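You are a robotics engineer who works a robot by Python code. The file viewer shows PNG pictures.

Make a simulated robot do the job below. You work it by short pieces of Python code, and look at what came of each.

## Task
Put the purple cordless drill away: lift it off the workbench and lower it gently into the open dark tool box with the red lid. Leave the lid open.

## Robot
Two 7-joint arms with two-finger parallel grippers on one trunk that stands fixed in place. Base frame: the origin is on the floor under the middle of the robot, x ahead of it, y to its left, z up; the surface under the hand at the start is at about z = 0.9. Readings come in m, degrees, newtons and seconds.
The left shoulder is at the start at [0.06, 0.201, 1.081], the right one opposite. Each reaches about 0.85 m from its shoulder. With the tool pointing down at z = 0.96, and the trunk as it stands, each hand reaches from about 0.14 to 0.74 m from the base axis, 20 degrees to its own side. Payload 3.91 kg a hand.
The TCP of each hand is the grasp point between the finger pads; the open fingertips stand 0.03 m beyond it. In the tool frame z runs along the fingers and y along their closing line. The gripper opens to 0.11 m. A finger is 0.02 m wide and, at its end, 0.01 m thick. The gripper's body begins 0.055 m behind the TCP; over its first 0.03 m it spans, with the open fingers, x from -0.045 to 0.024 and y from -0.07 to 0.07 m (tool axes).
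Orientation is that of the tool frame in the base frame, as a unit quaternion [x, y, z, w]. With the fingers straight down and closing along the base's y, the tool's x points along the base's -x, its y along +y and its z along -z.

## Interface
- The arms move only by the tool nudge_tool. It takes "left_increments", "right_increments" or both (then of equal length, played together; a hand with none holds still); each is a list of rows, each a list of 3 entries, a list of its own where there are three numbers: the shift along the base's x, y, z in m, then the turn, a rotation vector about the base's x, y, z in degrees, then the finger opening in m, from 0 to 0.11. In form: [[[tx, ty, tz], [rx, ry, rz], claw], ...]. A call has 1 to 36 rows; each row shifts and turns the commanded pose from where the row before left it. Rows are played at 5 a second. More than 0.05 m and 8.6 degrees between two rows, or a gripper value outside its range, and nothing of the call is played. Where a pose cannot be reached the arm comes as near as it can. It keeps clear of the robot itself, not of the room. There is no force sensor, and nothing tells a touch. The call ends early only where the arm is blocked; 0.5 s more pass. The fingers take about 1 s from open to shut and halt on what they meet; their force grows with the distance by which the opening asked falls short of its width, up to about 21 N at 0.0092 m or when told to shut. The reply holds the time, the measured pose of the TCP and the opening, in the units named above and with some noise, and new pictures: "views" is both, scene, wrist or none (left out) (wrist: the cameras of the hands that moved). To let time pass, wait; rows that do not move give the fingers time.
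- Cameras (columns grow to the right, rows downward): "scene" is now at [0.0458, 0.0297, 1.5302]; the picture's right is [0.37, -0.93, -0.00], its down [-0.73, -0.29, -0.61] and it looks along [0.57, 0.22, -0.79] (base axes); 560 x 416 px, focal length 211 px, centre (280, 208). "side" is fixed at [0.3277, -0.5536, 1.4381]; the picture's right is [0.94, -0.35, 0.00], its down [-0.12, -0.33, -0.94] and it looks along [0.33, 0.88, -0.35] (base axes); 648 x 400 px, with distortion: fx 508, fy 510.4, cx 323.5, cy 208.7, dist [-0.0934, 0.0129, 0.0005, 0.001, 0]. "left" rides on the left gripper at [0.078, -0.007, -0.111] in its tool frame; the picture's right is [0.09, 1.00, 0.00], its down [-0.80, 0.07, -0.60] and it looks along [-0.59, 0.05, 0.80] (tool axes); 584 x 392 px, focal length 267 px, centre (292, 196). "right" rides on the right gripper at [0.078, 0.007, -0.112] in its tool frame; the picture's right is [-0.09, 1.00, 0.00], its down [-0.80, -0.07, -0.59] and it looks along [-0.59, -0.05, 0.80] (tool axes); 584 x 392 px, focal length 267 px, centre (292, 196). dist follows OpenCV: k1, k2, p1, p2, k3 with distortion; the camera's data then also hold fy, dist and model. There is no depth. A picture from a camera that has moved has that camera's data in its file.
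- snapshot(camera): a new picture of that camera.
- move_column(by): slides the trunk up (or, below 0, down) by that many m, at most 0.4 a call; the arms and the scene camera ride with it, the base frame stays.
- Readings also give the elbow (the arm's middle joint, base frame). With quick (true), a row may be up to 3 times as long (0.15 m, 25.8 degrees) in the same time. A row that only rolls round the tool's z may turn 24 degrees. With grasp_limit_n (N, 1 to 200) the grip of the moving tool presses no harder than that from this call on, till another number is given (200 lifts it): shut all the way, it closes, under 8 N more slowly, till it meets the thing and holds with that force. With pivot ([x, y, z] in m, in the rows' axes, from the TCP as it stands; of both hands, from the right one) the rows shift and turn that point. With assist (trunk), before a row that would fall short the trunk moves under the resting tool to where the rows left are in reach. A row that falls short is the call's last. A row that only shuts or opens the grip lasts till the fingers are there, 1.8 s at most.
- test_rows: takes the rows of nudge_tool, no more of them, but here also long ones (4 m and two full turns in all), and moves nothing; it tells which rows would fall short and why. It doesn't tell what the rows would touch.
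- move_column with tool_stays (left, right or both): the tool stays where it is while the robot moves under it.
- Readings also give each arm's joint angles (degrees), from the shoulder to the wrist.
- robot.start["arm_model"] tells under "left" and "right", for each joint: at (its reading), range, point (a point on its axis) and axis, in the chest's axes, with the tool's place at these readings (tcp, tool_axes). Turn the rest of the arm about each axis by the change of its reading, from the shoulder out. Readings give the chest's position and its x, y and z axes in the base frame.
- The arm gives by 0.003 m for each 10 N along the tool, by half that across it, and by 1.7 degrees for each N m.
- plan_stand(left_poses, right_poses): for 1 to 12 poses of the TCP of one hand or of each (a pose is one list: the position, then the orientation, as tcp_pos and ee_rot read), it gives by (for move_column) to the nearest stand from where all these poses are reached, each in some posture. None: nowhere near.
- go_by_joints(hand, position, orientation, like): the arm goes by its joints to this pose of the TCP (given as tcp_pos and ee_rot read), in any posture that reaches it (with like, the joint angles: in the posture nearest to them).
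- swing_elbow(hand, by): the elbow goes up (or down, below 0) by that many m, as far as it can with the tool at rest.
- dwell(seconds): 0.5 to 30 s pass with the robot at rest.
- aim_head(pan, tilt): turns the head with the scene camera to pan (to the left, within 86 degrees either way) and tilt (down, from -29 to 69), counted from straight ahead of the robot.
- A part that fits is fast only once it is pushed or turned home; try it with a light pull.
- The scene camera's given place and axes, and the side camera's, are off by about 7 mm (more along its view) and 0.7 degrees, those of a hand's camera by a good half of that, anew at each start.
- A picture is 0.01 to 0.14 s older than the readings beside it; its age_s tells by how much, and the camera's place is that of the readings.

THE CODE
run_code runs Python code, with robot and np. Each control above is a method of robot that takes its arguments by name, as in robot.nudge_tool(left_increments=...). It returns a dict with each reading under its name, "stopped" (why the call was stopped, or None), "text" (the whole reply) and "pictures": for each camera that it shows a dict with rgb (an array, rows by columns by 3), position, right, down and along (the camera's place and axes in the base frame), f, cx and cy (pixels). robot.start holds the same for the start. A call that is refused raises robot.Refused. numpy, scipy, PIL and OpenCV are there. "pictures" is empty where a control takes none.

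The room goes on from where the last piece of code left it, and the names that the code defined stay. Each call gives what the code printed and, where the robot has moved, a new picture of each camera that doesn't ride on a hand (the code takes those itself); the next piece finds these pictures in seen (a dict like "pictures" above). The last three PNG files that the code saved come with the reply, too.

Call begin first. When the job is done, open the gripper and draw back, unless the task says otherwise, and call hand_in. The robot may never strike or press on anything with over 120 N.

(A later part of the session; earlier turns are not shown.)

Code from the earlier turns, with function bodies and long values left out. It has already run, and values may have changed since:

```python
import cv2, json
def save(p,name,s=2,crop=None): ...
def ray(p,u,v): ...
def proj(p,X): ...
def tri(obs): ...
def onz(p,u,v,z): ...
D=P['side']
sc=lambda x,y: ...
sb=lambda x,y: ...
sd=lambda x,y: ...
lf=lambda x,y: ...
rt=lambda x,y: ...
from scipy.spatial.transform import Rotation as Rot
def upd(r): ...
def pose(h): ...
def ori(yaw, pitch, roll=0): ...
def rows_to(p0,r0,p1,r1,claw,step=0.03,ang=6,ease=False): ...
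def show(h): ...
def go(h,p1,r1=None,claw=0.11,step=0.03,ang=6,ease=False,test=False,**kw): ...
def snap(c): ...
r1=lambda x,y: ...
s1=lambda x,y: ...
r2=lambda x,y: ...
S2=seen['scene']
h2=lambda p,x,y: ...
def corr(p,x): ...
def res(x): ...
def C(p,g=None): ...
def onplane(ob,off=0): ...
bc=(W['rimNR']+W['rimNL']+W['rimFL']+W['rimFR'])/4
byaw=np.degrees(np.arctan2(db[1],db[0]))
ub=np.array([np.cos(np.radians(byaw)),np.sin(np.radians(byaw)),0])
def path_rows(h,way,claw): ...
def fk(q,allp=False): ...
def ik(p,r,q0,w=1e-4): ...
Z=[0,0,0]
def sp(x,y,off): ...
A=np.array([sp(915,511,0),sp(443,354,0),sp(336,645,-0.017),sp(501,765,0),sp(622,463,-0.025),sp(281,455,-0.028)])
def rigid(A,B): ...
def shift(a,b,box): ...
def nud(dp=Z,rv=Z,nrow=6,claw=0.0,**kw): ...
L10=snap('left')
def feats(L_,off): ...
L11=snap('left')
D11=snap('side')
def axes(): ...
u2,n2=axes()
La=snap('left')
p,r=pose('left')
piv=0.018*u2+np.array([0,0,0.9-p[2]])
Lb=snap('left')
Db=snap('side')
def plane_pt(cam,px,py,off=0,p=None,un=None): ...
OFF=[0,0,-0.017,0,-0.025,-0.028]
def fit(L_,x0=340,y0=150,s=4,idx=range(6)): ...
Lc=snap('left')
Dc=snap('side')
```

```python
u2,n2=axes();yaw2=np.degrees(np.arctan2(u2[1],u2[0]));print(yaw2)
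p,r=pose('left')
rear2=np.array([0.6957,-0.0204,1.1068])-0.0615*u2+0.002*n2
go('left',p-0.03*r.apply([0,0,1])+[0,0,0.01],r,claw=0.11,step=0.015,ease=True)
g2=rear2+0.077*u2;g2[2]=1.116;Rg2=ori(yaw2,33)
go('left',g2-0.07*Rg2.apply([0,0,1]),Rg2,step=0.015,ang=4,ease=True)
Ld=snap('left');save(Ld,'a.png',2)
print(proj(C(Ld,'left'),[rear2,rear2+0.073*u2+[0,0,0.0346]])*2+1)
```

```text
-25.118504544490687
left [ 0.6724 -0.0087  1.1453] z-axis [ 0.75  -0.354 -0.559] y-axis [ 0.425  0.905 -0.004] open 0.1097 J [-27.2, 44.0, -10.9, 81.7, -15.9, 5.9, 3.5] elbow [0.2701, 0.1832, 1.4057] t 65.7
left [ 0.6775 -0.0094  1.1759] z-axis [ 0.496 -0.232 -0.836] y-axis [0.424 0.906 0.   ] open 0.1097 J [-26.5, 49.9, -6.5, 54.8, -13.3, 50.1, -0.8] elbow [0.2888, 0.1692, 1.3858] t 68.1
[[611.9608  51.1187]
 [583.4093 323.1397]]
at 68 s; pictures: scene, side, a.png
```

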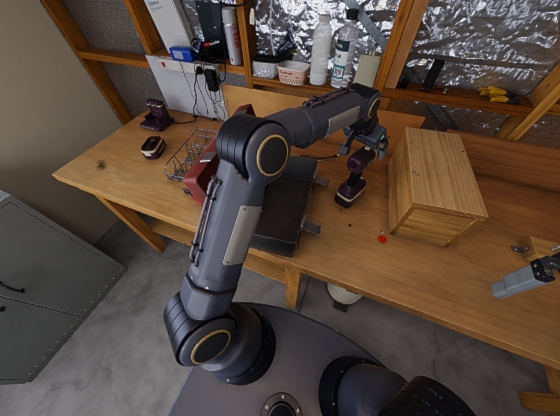

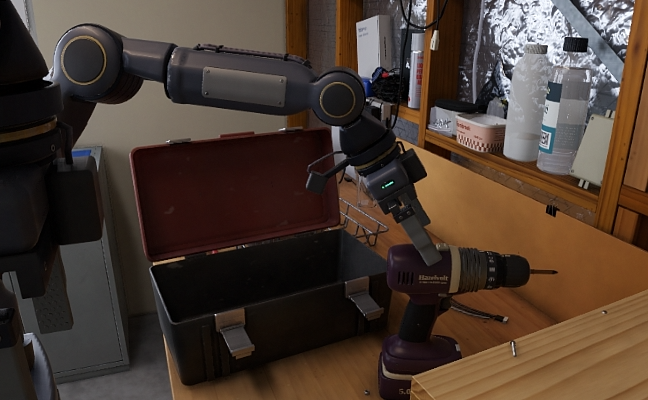

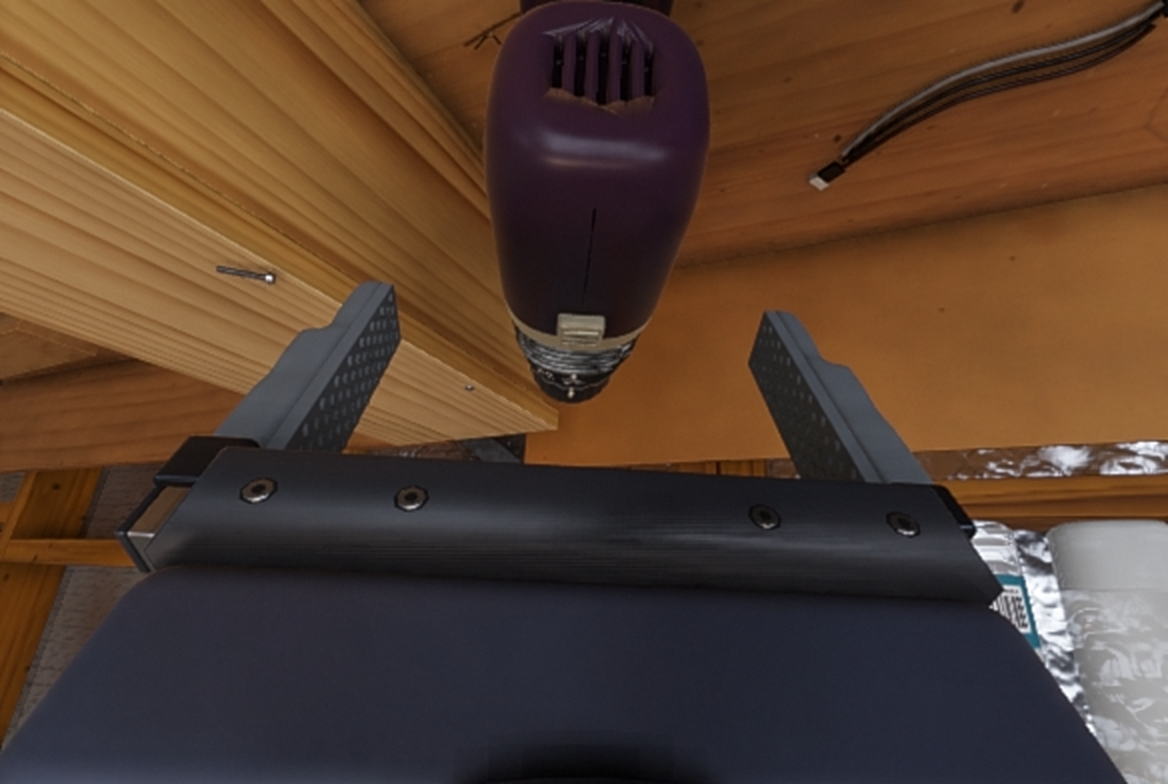

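```python
rear2=rear2+0.001*u2-0.001*n2
g2=rear2+0.077*u2;g2[2]=1.116
go('left',g2-0.012*Rg2.apply([0,0,1]),Rg2,step=0.012,ease=True)
go('left',g2,Rg2,step=0.005);print(g2)
upd(robot.nudge_tool(left_increments=[[Z,Z,c] for c in [0.09,0.078,0.07,0.07]]));show('left')
De=snap('side');save(De,'a.png',8,(380,200,500,330));save(snap('left'),'b.png',1.5)
```

```text
left [ 0.7032 -0.0245  1.1259] z-axis [ 0.496 -0.233 -0.837] y-axis [0.426 0.905 0.001] open 0.1097 J [-24.8, 57.7, -6.2, 49.8, -13.1, 47.0, -1.1] elbow [0.3207, 0.1495, 1.3513] t 70.2
left [ 0.7113 -0.0255  1.1158] z-axis [ 0.495 -0.23  -0.838] y-axis [0.425 0.905 0.002] open 0.1097 J [-24.0, 60.1, -6.0, 47.2, -12.9, 47.2, -1.6] elbow [0.327, 0.1479, 1.3422] t 71.2
[ 0.7111 -0.0265  1.116 ]
left [ 0.711  -0.0253  1.116 ] z-axis [ 0.491 -0.23  -0.84 ] y-axis [0.427 0.904 0.002] open 0.0707 J [-24.1, 60.1, -6.0, 47.0, -12.9, 47.6, -1.6] elbow [0.3283, 0.1452, 1.3411] t 72.6
at 73 s; pictures: scene, side, a.png, b.png
```

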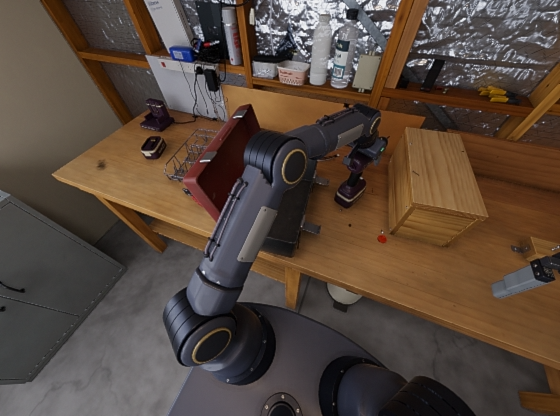

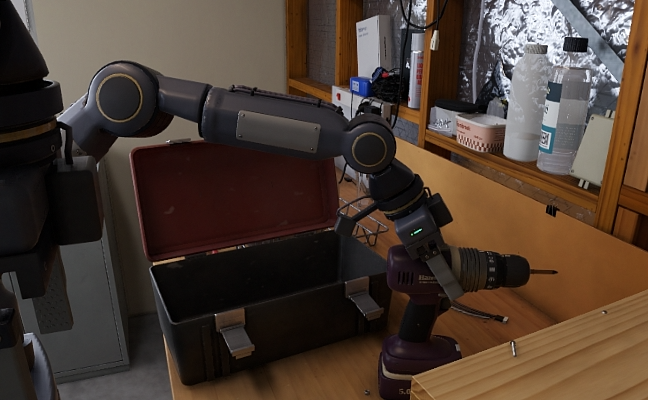

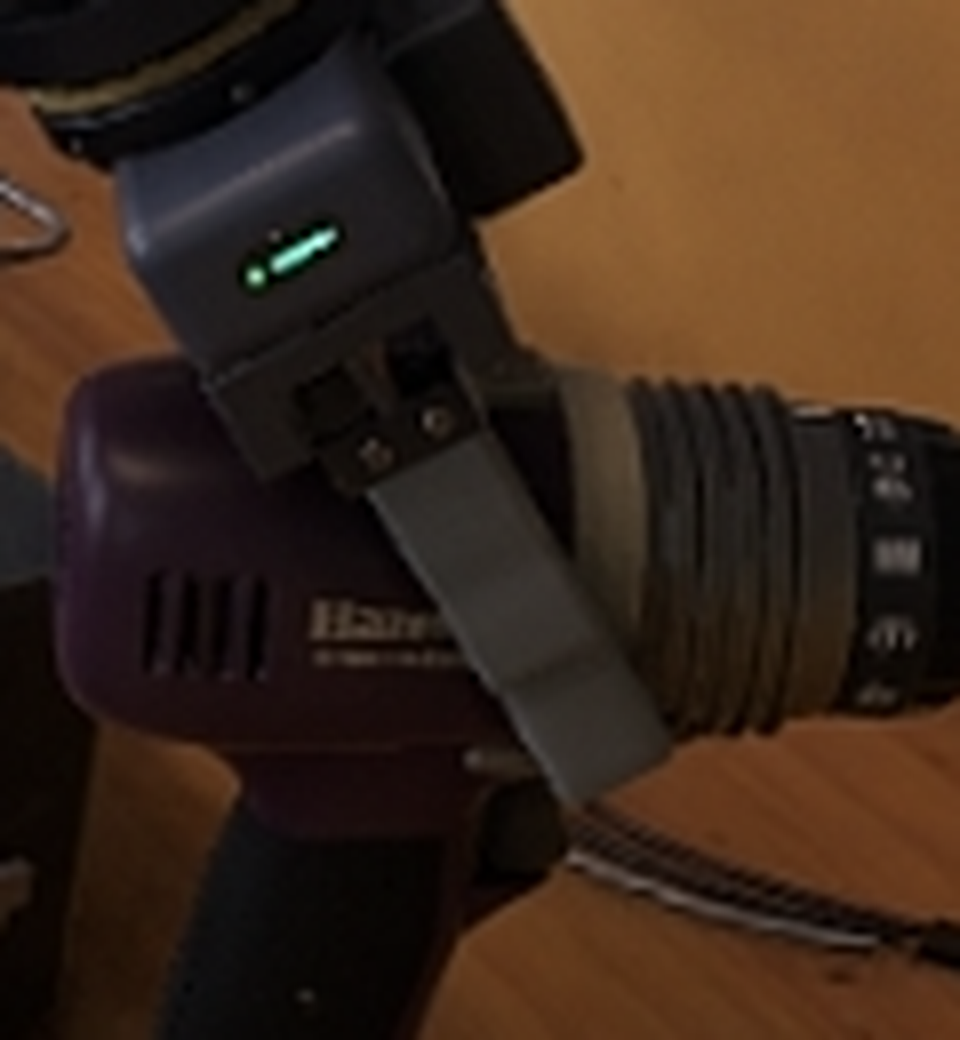

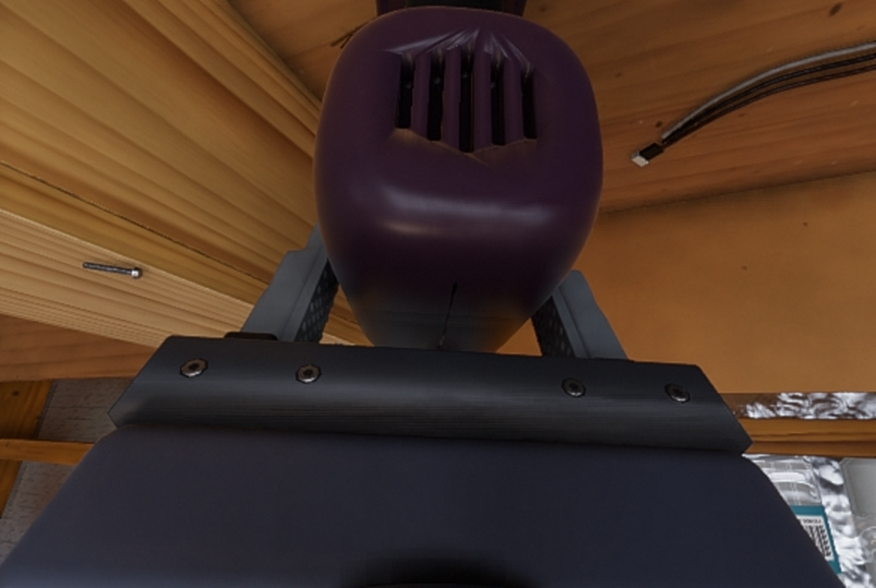

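```python
upd(robot.nudge_tool(left_increments=[[Z,Z,0.064],[Z,Z,0.058],[Z,Z,0.05],[Z,Z,0.0],[Z,Z,0.0]]));upd(robot.dwell(seconds=0.7));show('left')
gp2,gr2=pose('left')
Lf=snap('left');Df=snap('side');save(Df,'a.png',4,(340,150,600,400))
upd(robot.nudge_tool(left_increments=[[[0,0,d],Z,0.0] for d in [.001,.001,.002,.002,.003,.004,.004,.003,.002,0.001]]));show('left')
upd(robot.dwell(seconds=1.5));show('left')
Lg=snap('left');Dg=snap('side');save(Dg,'b.png',4,(340,150,600,400))
save(np.hstack([Lf['rgb'],Lg['rgb']]),'c.png',1.3);print(shift(Lf,Lg,(255,15,365,125)))
```

```text
left [ 0.7128 -0.0247  1.1165] z-axis [ 0.49  -0.233 -0.84 ] y-axis [ 0.426  0.905 -0.003] open 0.0617 J [-23.8, 60.1, -5.8, 46.9, -12.7, 47.6, -1.8] elbow [0.3288, 0.1469, 1.3406] t 75.6
left [ 0.7127 -0.0253  1.1368] z-axis [ 0.49  -0.235 -0.839] y-axis [ 0.425  0.905 -0.005] open 0.0617 J [-24.6, 59.2, -5.7, 44.7, -12.7, 50.9, -1.8] elbow [0.3242, 0.1486, 1.3437] t 77.9
left [ 0.7129 -0.0254  1.1365] z-axis [ 0.49  -0.235 -0.839] y-axis [ 0.425  0.905 -0.005] open 0.0617 J [-24.6, 59.2, -5.7, 44.7, -12.7, 50.8, -1.8] elbow [0.3242, 0.1486, 1.3437] t 79.4
(0, 0, 0.985)
at 79 s; pictures: scene, side, a.png, b.png, c.png
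```

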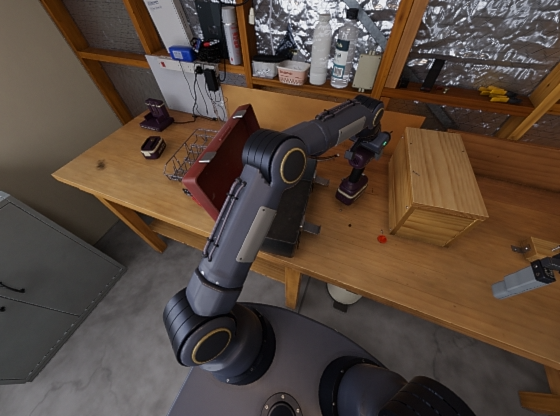

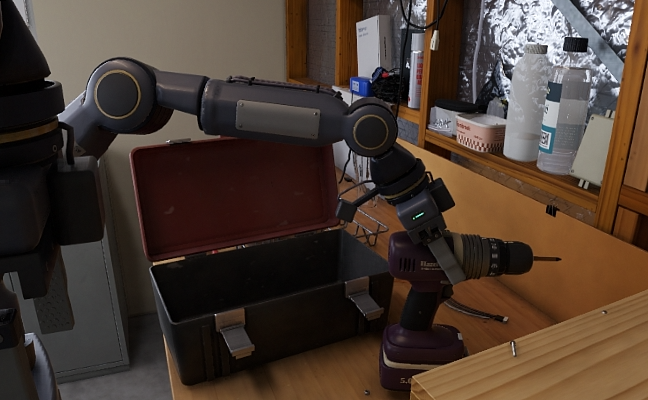

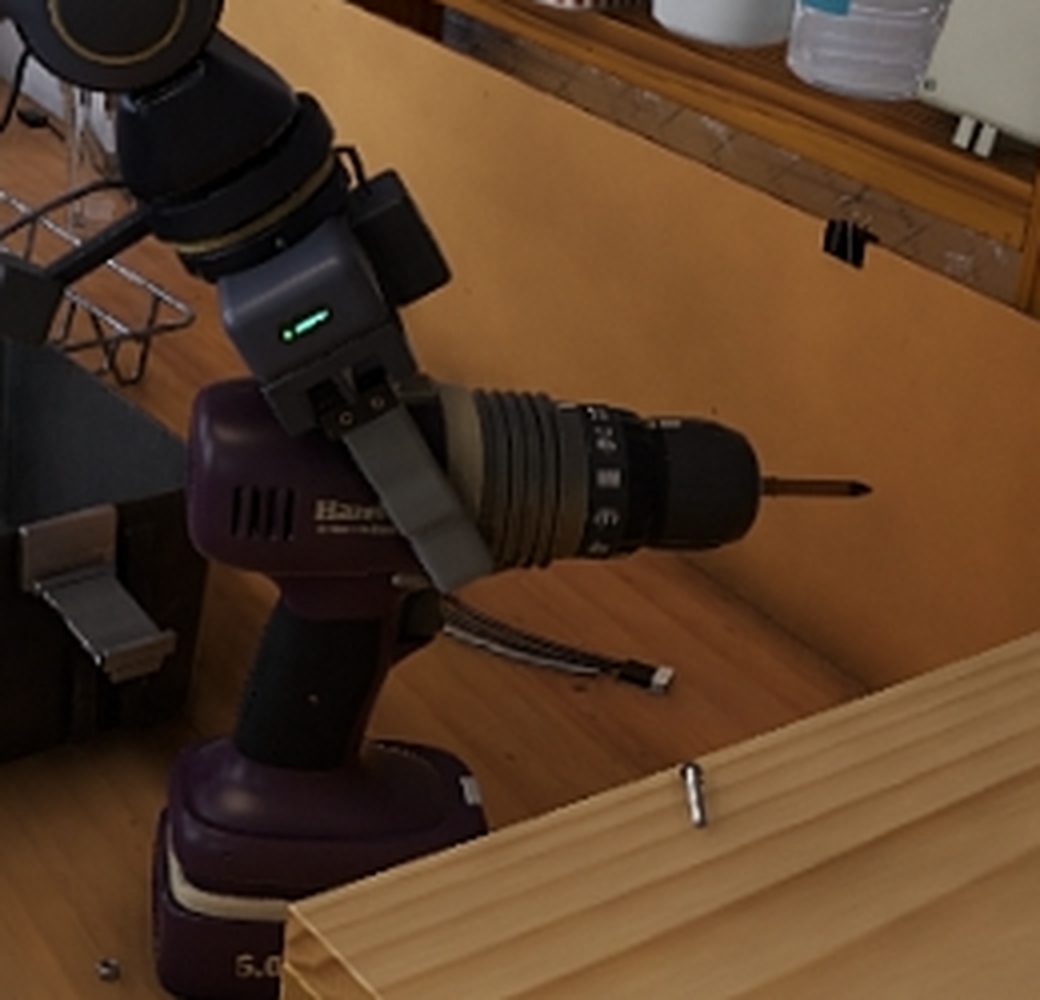

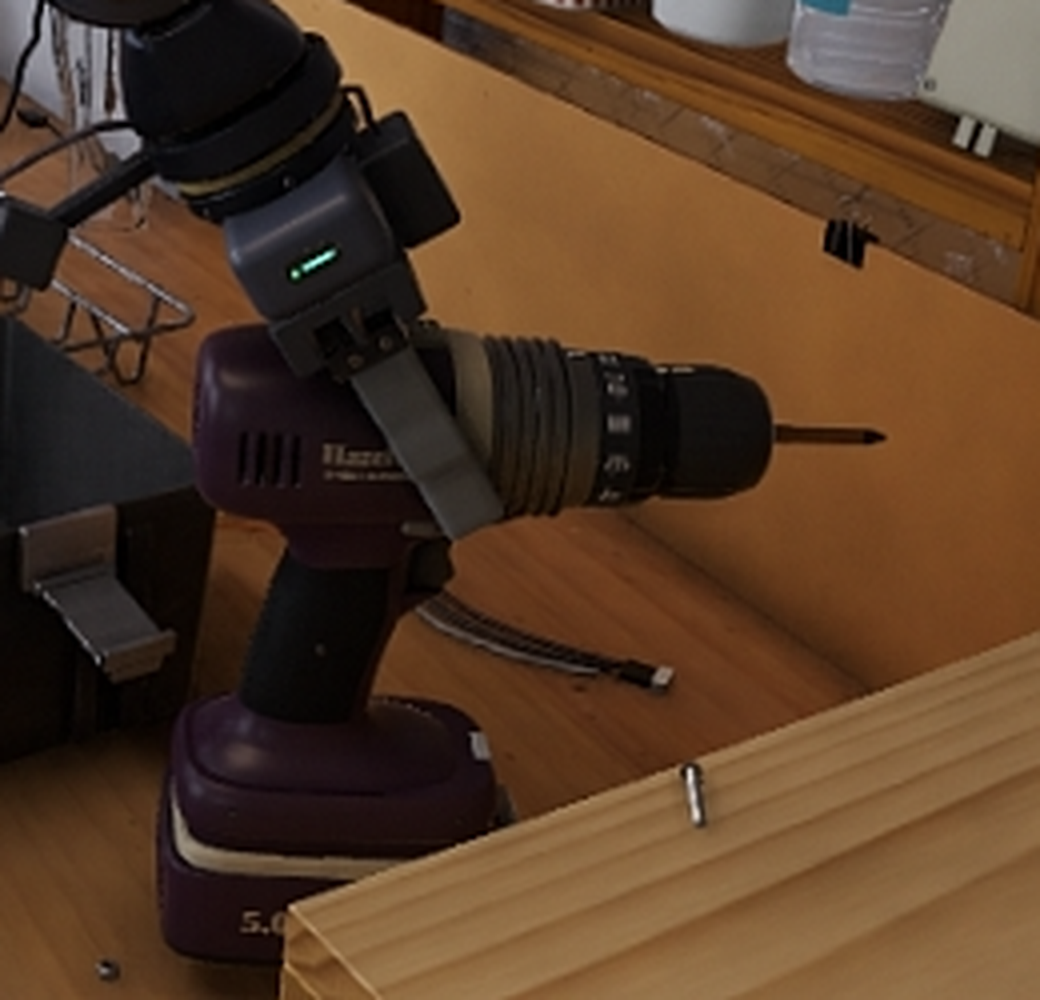

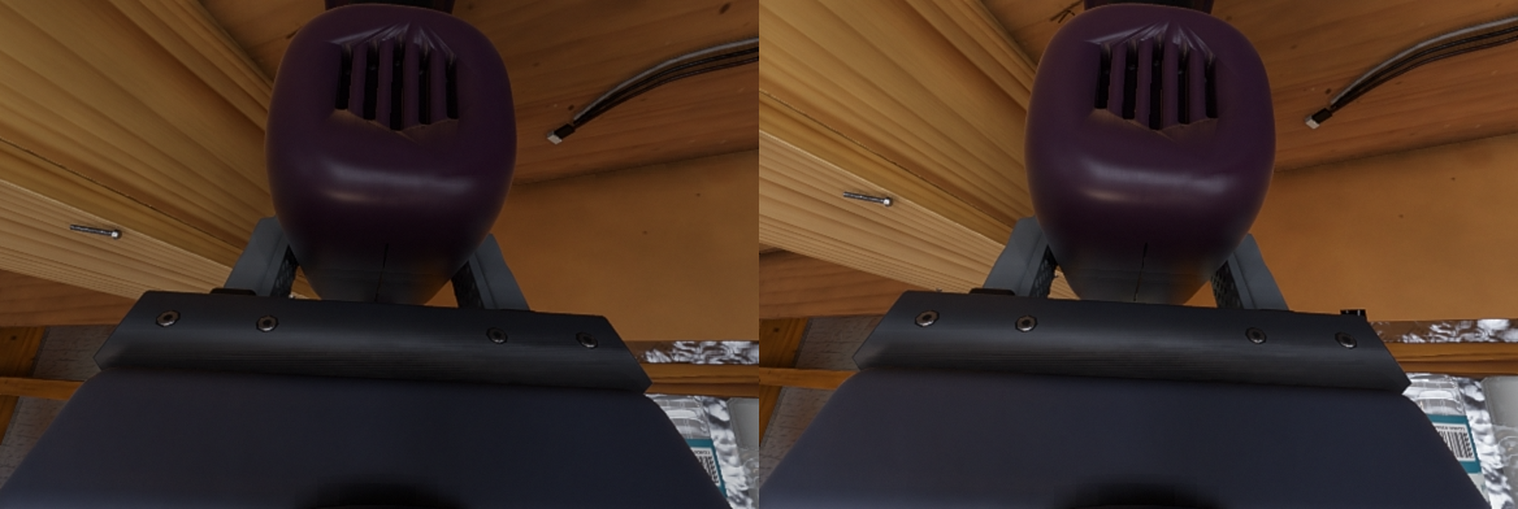

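```python
p,r=pose('left')
pl=bc-0.025*ub
dyaw=byaw-np.degrees(np.arctan2(axes()[0][1],axes()[0][0]));Rp=Rot.from_euler('z',dyaw,degrees=True)*r
way=[(np.array([0.68,-0.025,1.20]),r),(np.array([0.63,-0.02,1.28]),r),(np.r_[pl[:2],1.28],Rp),(np.r_[pl[:2],1.12],Rp),(np.r_[pl[:2],1.12]-0.12*Rp.apply([0,0,1]),Rp)]
print(pl,dyaw)
tr=robot.test_rows(left_increments=path_rows('left',way,0.0))['text'];print(tr)
if 'every row' in tr:
    nud(way[0][0]-p,Z,12);print(shift(Lf,snap('left'),(255,15,365,125)))
    nud(way[1][0]-pose('left')[0],Z,14);print(shift(Lf,snap('left'),(255,15,365,125)))
```

```text
[0.5036 0.222  1.0189] 31.538072678418793
every row is in reach
left [ 0.6791 -0.0271  1.2026] z-axis [ 0.491 -0.233 -0.84 ] y-axis [ 0.424  0.905 -0.003] open 0.0617 J [-28.3, 51.2, -6.3, 48.5, -13.3, 55.8, 0.2] elbow [0.2917, 0.1594, 1.3824] t 82.1
(0, 0, 0.978)
left [ 0.6299 -0.0182  1.2804] z-axis [ 0.491 -0.233 -0.84 ] y-axis [ 0.424  0.905 -0.003] open 0.0617 J [-32.9, 42.1, -6.8, 51.1, -14.3, 63.3, 2.1] elbow [0.2526, 0.1737, 1.4183] t 85.1
(0, 0, 0.956)
at 85 s; pictures: scene, side
```

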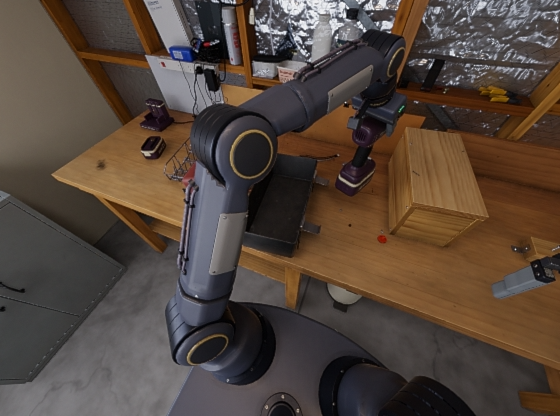

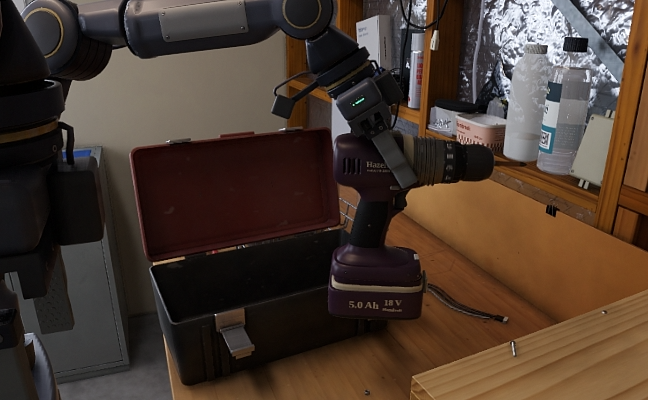

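```python
p,r=pose('left')
nud(np.r_[pl[:2],1.28]-p,[0,0,dyaw],26)
Lh=snap('left');print(shift(Lf,Lh,(255,15,365,125)))
save(Lh,'a.png',1.5);save(snap('side'),'b.png',3,(100,40,450,400));save(snap('scene'),'c.png',5,(170,60,370,270))
```

```text
left [0.5042 0.222  1.2792] z-axis [ 0.542  0.061 -0.838] y-axis [-0.111  0.994  0.001] open 0.0617 J [-35.4, 6.3, -20.8, 91.4, -31.4, 57.7, 26.9] elbow [0.09, 0.2962, 1.4619] t 91.2
(0, 1, 0.796)
at 91 s; pictures: scene, side, a.png, b.png, c.png
```

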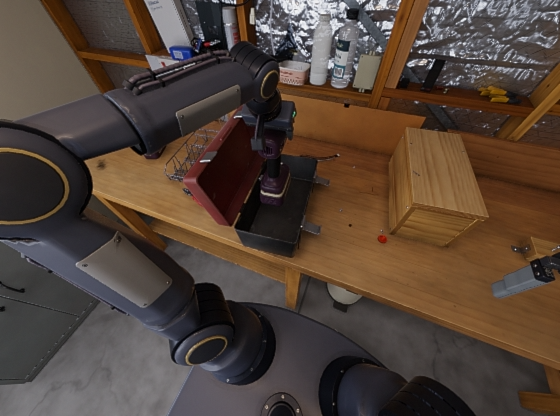

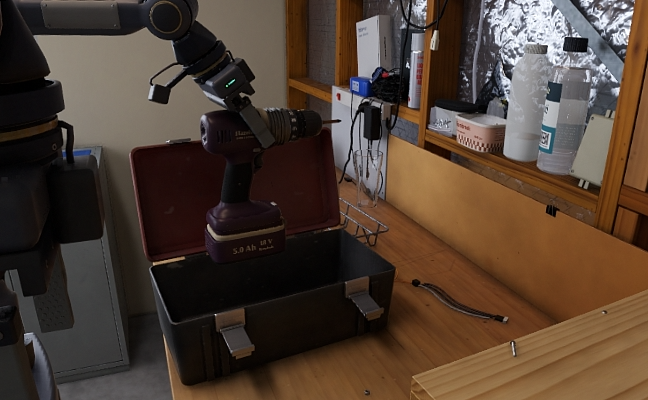

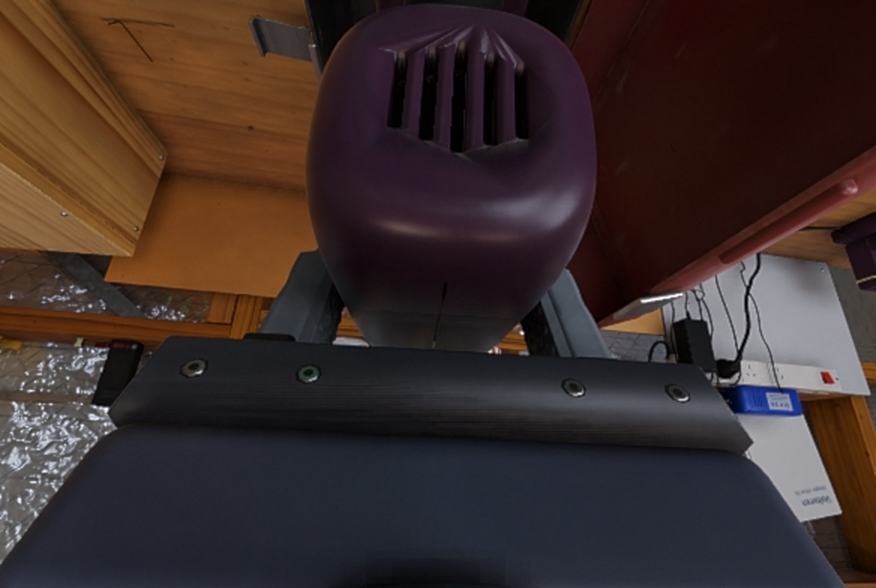

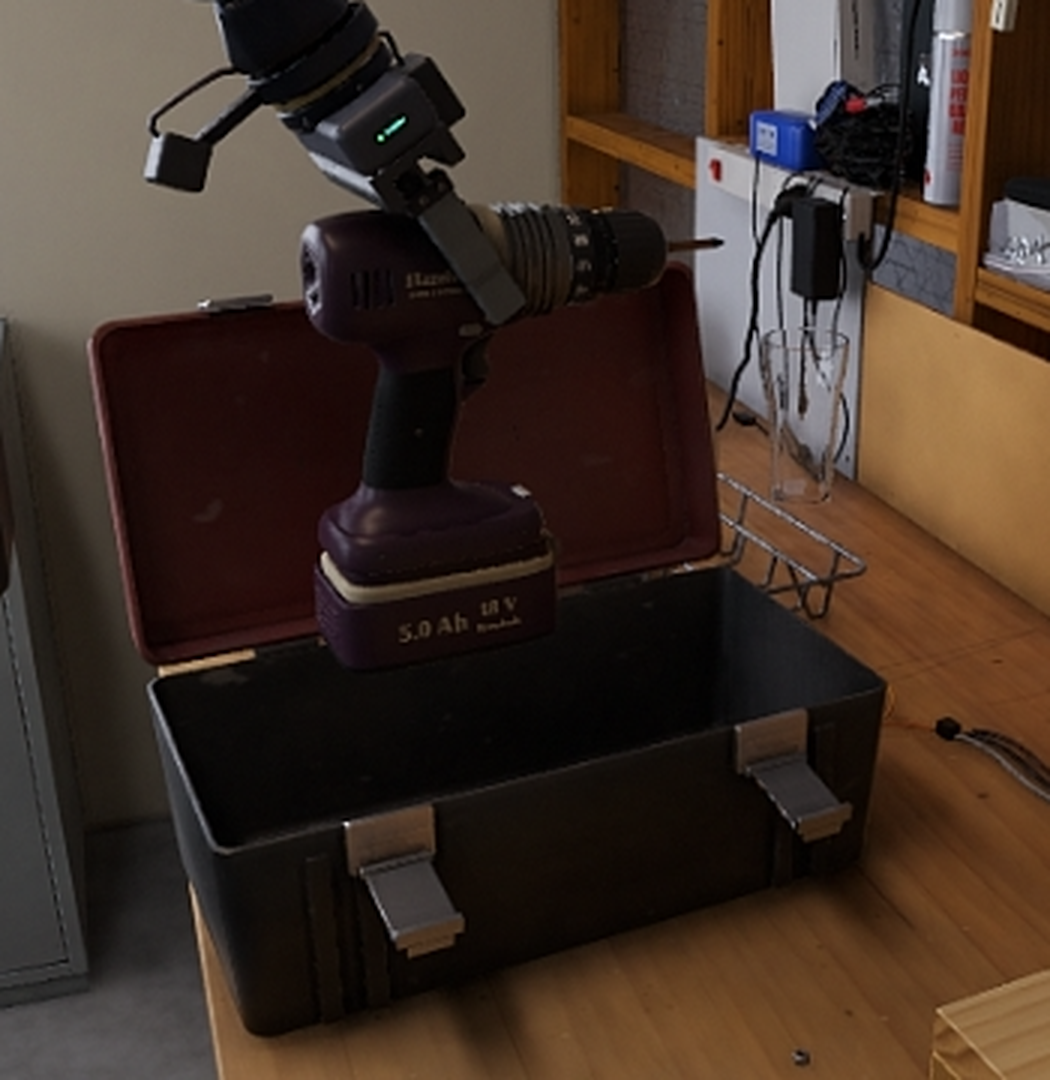

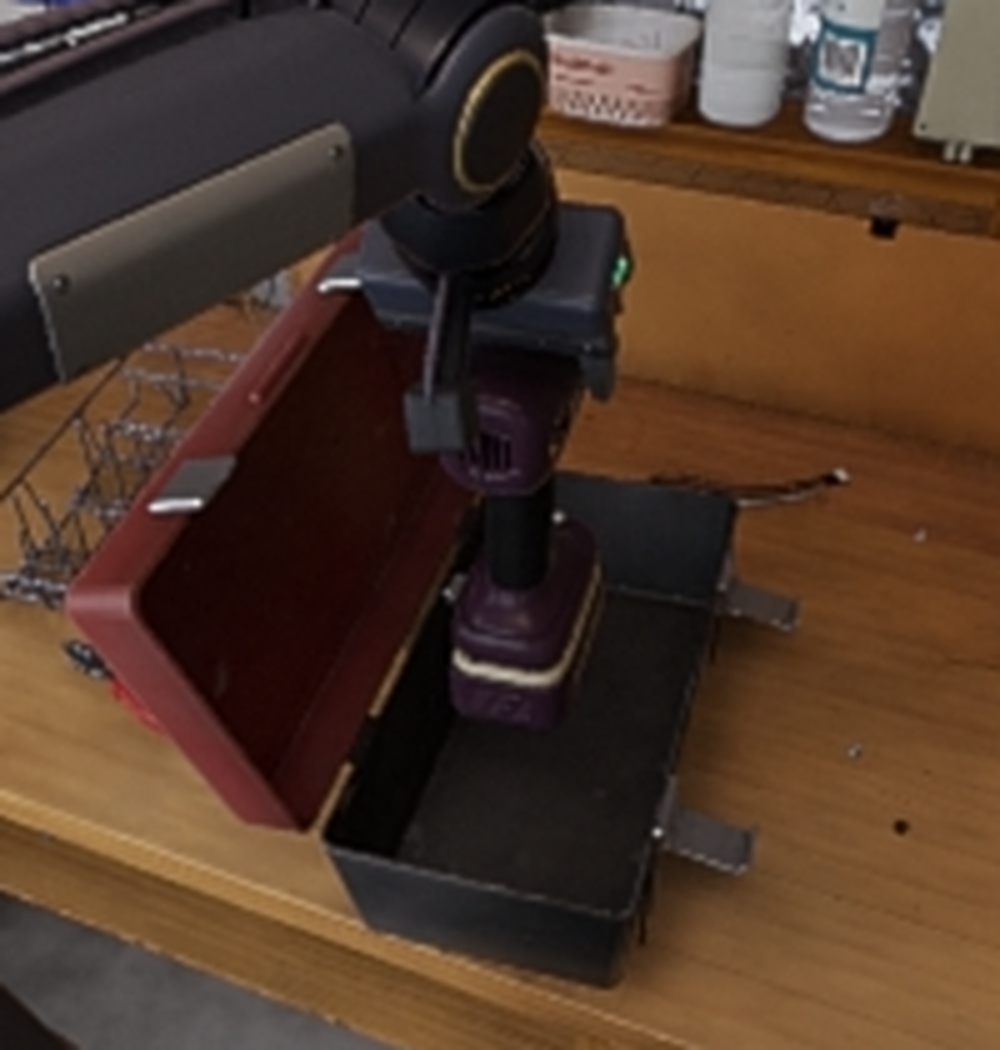

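```python
p,r=pose('left')
nud([0,0,1.20-p[2]],Z,12);print(shift(Lf,snap('left'),(255,15,365,125)))
p,r=pose('left')
nud(np.r_[pl[:2],1.14]-p,Z,12)
Li=snap('left');Di=snap('side');print(shift(Lf,Li,(255,15,365,125)))
save(Di,'b.png',3,(100,40,450,400));save(snap('scene'),'c.png',5,(170,60,370,270))
```

```text
left [0.5044 0.2227 1.2004] z-axis [ 0.542  0.061 -0.838] y-axis [-0.111  0.994  0.001] open 0.0617 J [-32.5, 8.6, -22.6, 103.4, -34.6, 43.2, 31.7] elbow [0.1038, 0.2908, 1.4632] t 93.9
(0, 2, 0.806)
left [0.5035 0.2212 1.1395] z-axis [ 0.542  0.061 -0.838] y-axis [-0.111  0.994  0.001] open 0.0617 J [-30.6, 13.0, -24.8, 110.3, -38.6, 31.7, 36.9] elbow [0.1271, 0.2776, 1.4653] t 96.5
(0, 2, 0.812)
at 97 s; pictures: scene, side, b.png, c.png
```

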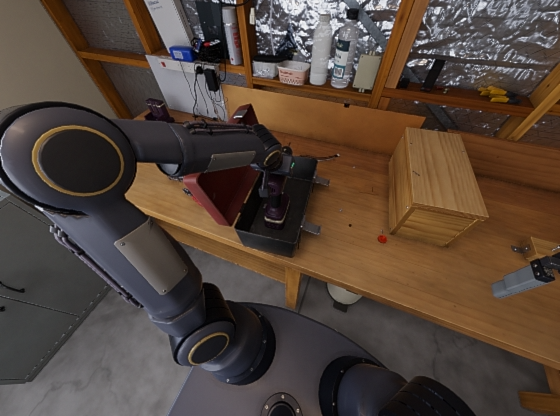

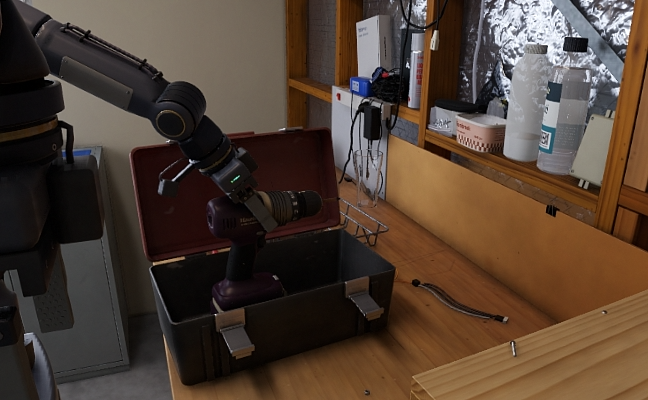

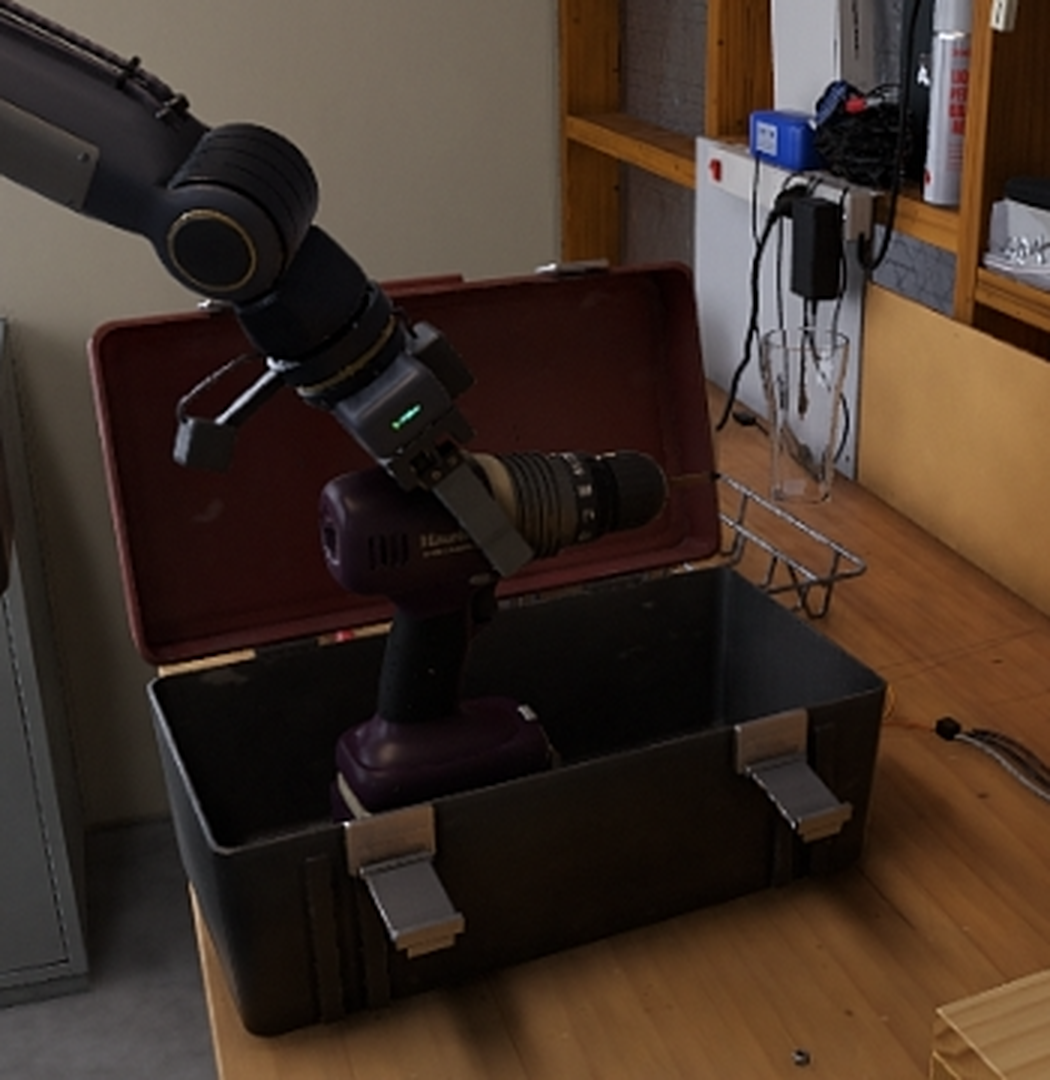

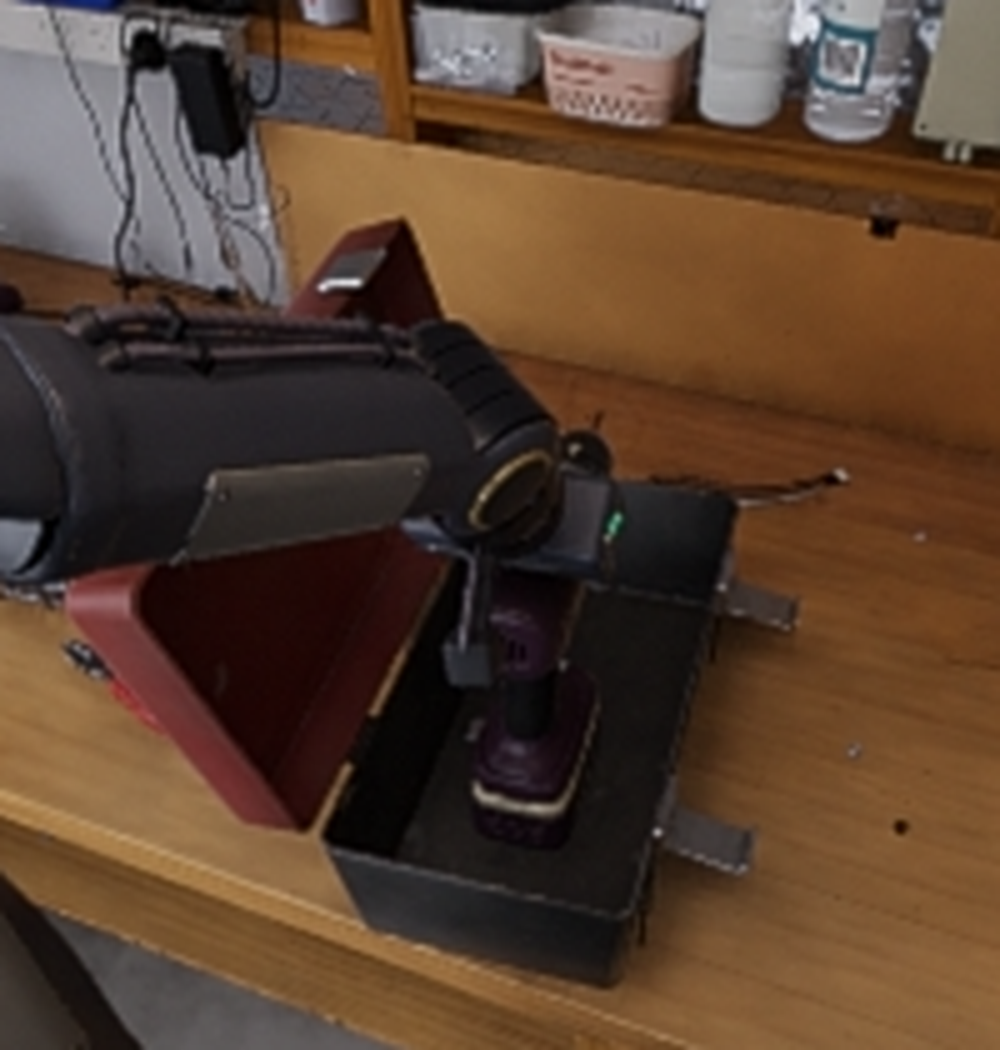

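```python
def sub(a,b,box):
    x0,y0,x1,y1=box;f=lambda p:cv2.cvtColor(p['rgb'],cv2.COLOR_RGB2GRAY).astype(np.float32)
    m=cv2.matchTemplate(f(b),f(a)[y0:y1,x0:x1],cv2.TM_CCOEFF_NORMED);_,v,_,(i,j)=cv2.minMaxLoc(m)
    q=lambda l,c,r:0.5*(l-r)/(l-2*c+r)
    return round(float(i-x0+q(m[j,i-1],m[j,i],m[j,i+1])),2),round(float(j-y0+q(m[j-1,i],m[j,i],m[j+1,i])),2),round(v,3)
cmd=pose('left')[0][2]
for d in [0.008,0.003,0.003,0.003,0.003]:
    upd(robot.nudge_tool(left_increments=[[[0,0,-d/4],Z,0.0]]*4));cmd-=d
    Dk=snap('side');Lk=snap('left')
    print(round(cmd,4),pose('left')[0],'drill',sub(Di,Dk,(278,188,322,222)),'hand',sub(Di,Dk,(222,168,248,188)),'wrist',sub(Li,Lk,(255,15,365,125)))
```

```text
1.1315 [0.5033 0.2213 1.1323] drill (0.01, 4.18, 0.911) hand (0.32, 5.22, 0.885) wrist (0.01, 0.01, 0.992)
1.1285 [0.5016 0.2213 1.1303] drill (-0.67, 5.65, 0.801) hand (-0.65, 7.1, 0.866) wrist (-0.01, 0.01, 0.994)
1.1255 [0.502  0.2206 1.1256] drill (-0.7, 8.0, 0.854) hand (-0.94, 9.91, 0.885) wrist (0.02, 0.06, 0.985)
1.1225 [0.5022 0.2217 1.1221] drill (-0.21, 10.01, 0.798) hand (-0.29, 11.75, 0.888) wrist (0.02, 0.03, 0.985)
1.1195 [0.5017 0.2221 1.1213] drill (-0.81, 10.17, 0.8) hand (-0.44, 11.76, 0.907) wrist (0.04, -0.18, 0.984)
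at 102 s; pictures: scene, side
```

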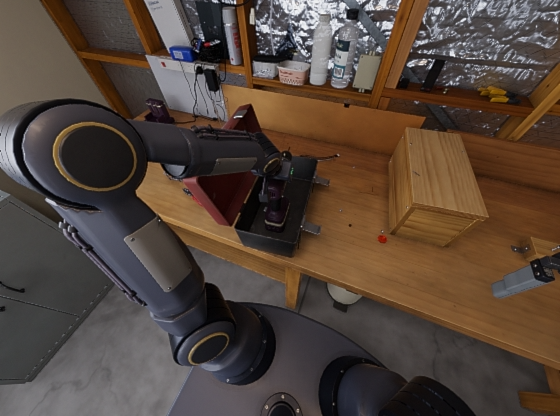

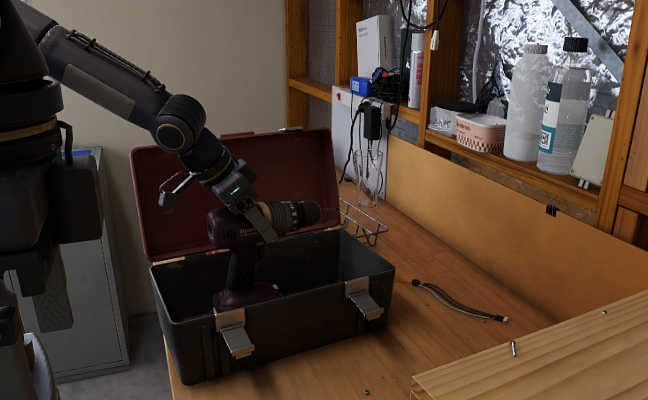

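```python
upd(robot.nudge_tool(left_increments=[[[0,0,-0.0005],Z,0.0]]*4))
Dk2=snap('side');Lk2=snap('left')
print(pose('left')[0],'drill',sub(Dk,Dk2,(278,198,322,232)),'wrist',sub(Li,Lk2,(255,15,365,125)))
dy=sub(Dk,Dk2,(278,198,322,232))[1]
if dy<0.6:
    upd(robot.nudge_tool(left_increments=[[Z,Z,c] for c in [0.05,0.054,0.058,0.062,0.066,0.072,0.08,0.09,0.10,0.10]]));show('left')
    Dl=snap('side');print('after opening',sub(Dk2,Dl,(278,198,322,232)))
    save(Dl,'b.png',3,(100,40,450,400));save(snap('left'),'a.png',1.5)
```

```text
[0.5012 0.2205 1.1209] drill (-0.76, -0.01, 0.936) wrist (0.11, -0.94, 0.981)
left [0.5023 0.2209 1.1174] z-axis [ 0.542  0.062 -0.838] y-axis [-0.109  0.994  0.003] open 0.1001 J [-30.5, 15.7, -27.1, 112.4, -40.0, 26.7, 38.6] elbow [0.14, 0.2683, 1.4626] t 107.5
after opening (-1.81, -0.03, 0.943)
at 107 s; pictures: scene, side, b.png, a.png
```

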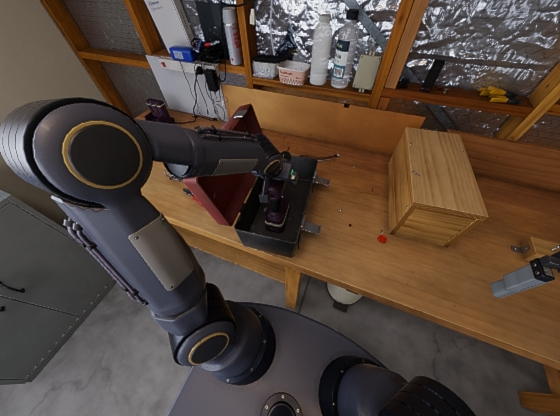

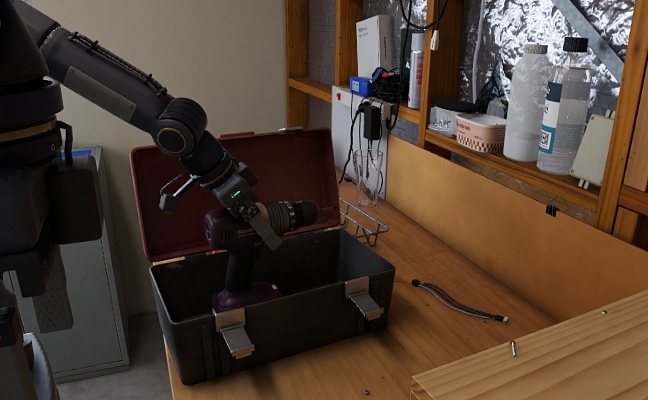

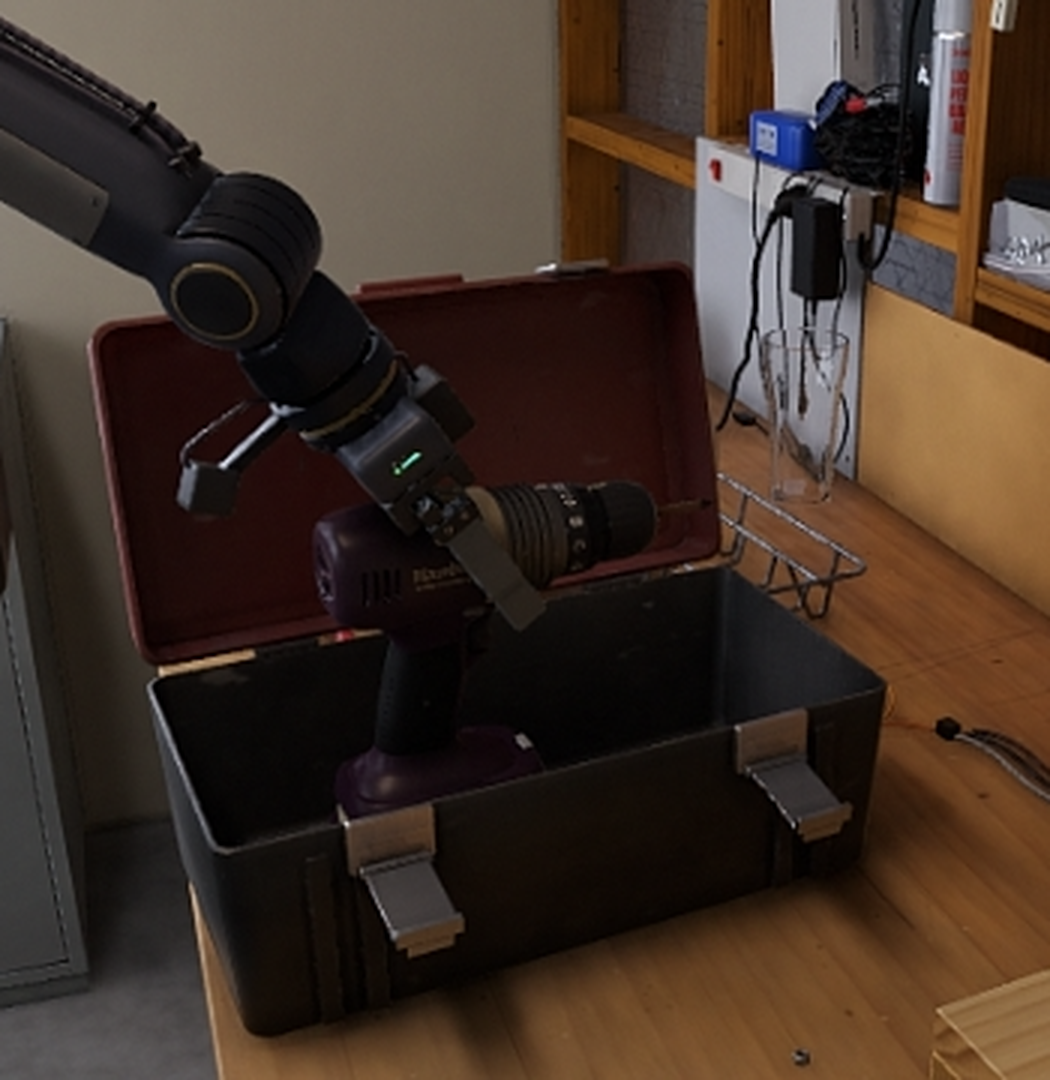

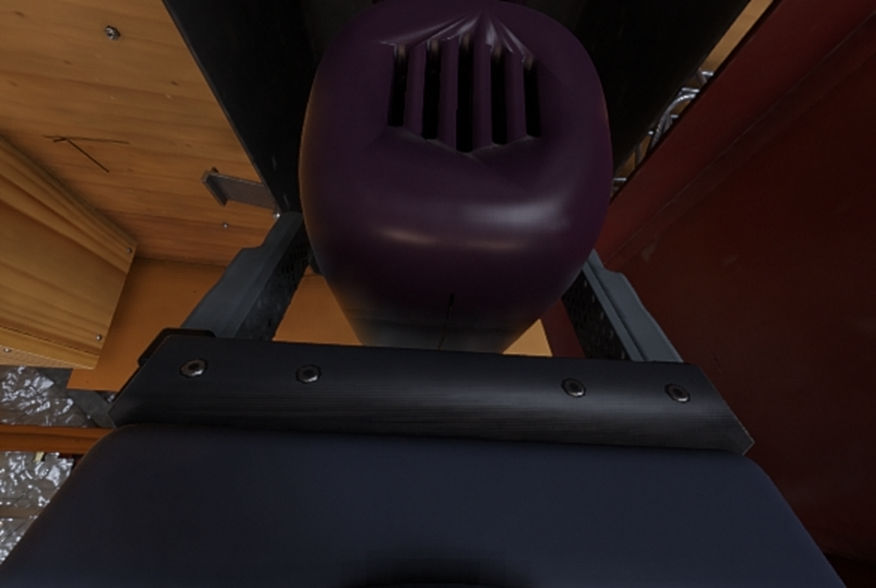

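```python
p,r=pose('left')
nud(-0.06*r.apply([0,0,1])+[0,0,0.03],Z,10,claw=0.10)
go('left',[0.42,0.20,1.33],ori(3,15),claw=0.11,ease=True)
go('left',[0.34,0.19,1.37],ori(0,5),claw=0.11,ease=True)
upd(robot.dwell(seconds=3))
Dm=snap('side');Sm=snap('scene');Lm=snap('left')
print('drill',sub(Dl,Dm,(278,198,322,232)),'latch',sub(D,Dm,(340,275,378,318)),'latch2',sub(D,Dm,(210,305,258,362)),'lid',sub(D,Dm,(270,120,340,150)),'crate',sub(D,Dm,(500,335,530,365)))
save(Dm,'a.png',2);save(Lm,'b.png',2);save(np.hstack([S2['rgb'][60:280,120:500],Sm['rgb'][60:280,120:500]]),'c.png',2)
```

```text
left [0.469  0.2169 1.1968] z-axis [ 0.54   0.061 -0.839] y-axis [-0.107  0.994  0.004] open 0.1001 J [-36.4, 3.6, -23.1, 109.7, -39.3, 44.3, 37.0] elbow [0.0805, 0.3063, 1.4611] t 109.8
left [0.4206 0.2001 1.3316] z-axis [ 0.261  0.016 -0.965] y-axis [-0.06   0.998  0.   ] open 0.1101 J [-39.9, 4.2, -17.1, 80.9, -23.5, 88.4, 23.0] elbow [0.0803, 0.3019, 1.4635] t 111.9
left [0.3414 0.1903 1.3697] z-axis [ 0.086  0.002 -0.996] y-axis [0.004 1.    0.002] open 0.1101 J [-43.7, 0.1, -12.4, 78.0, -20.7, 107.1, 25.0] elbow [0.0623, 0.316, 1.456] t 113.7
drill (0.01, -0.01, 0.991) latch (0.12, -0.02, 0.95) latch2 (0.02, -0.04, 0.962) lid (0.02, -0.01, 1.0) crate (-0.01, -0.01, 0.995)
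at 117 s; pictures: scene, side, a.png, b.png, c.png
```

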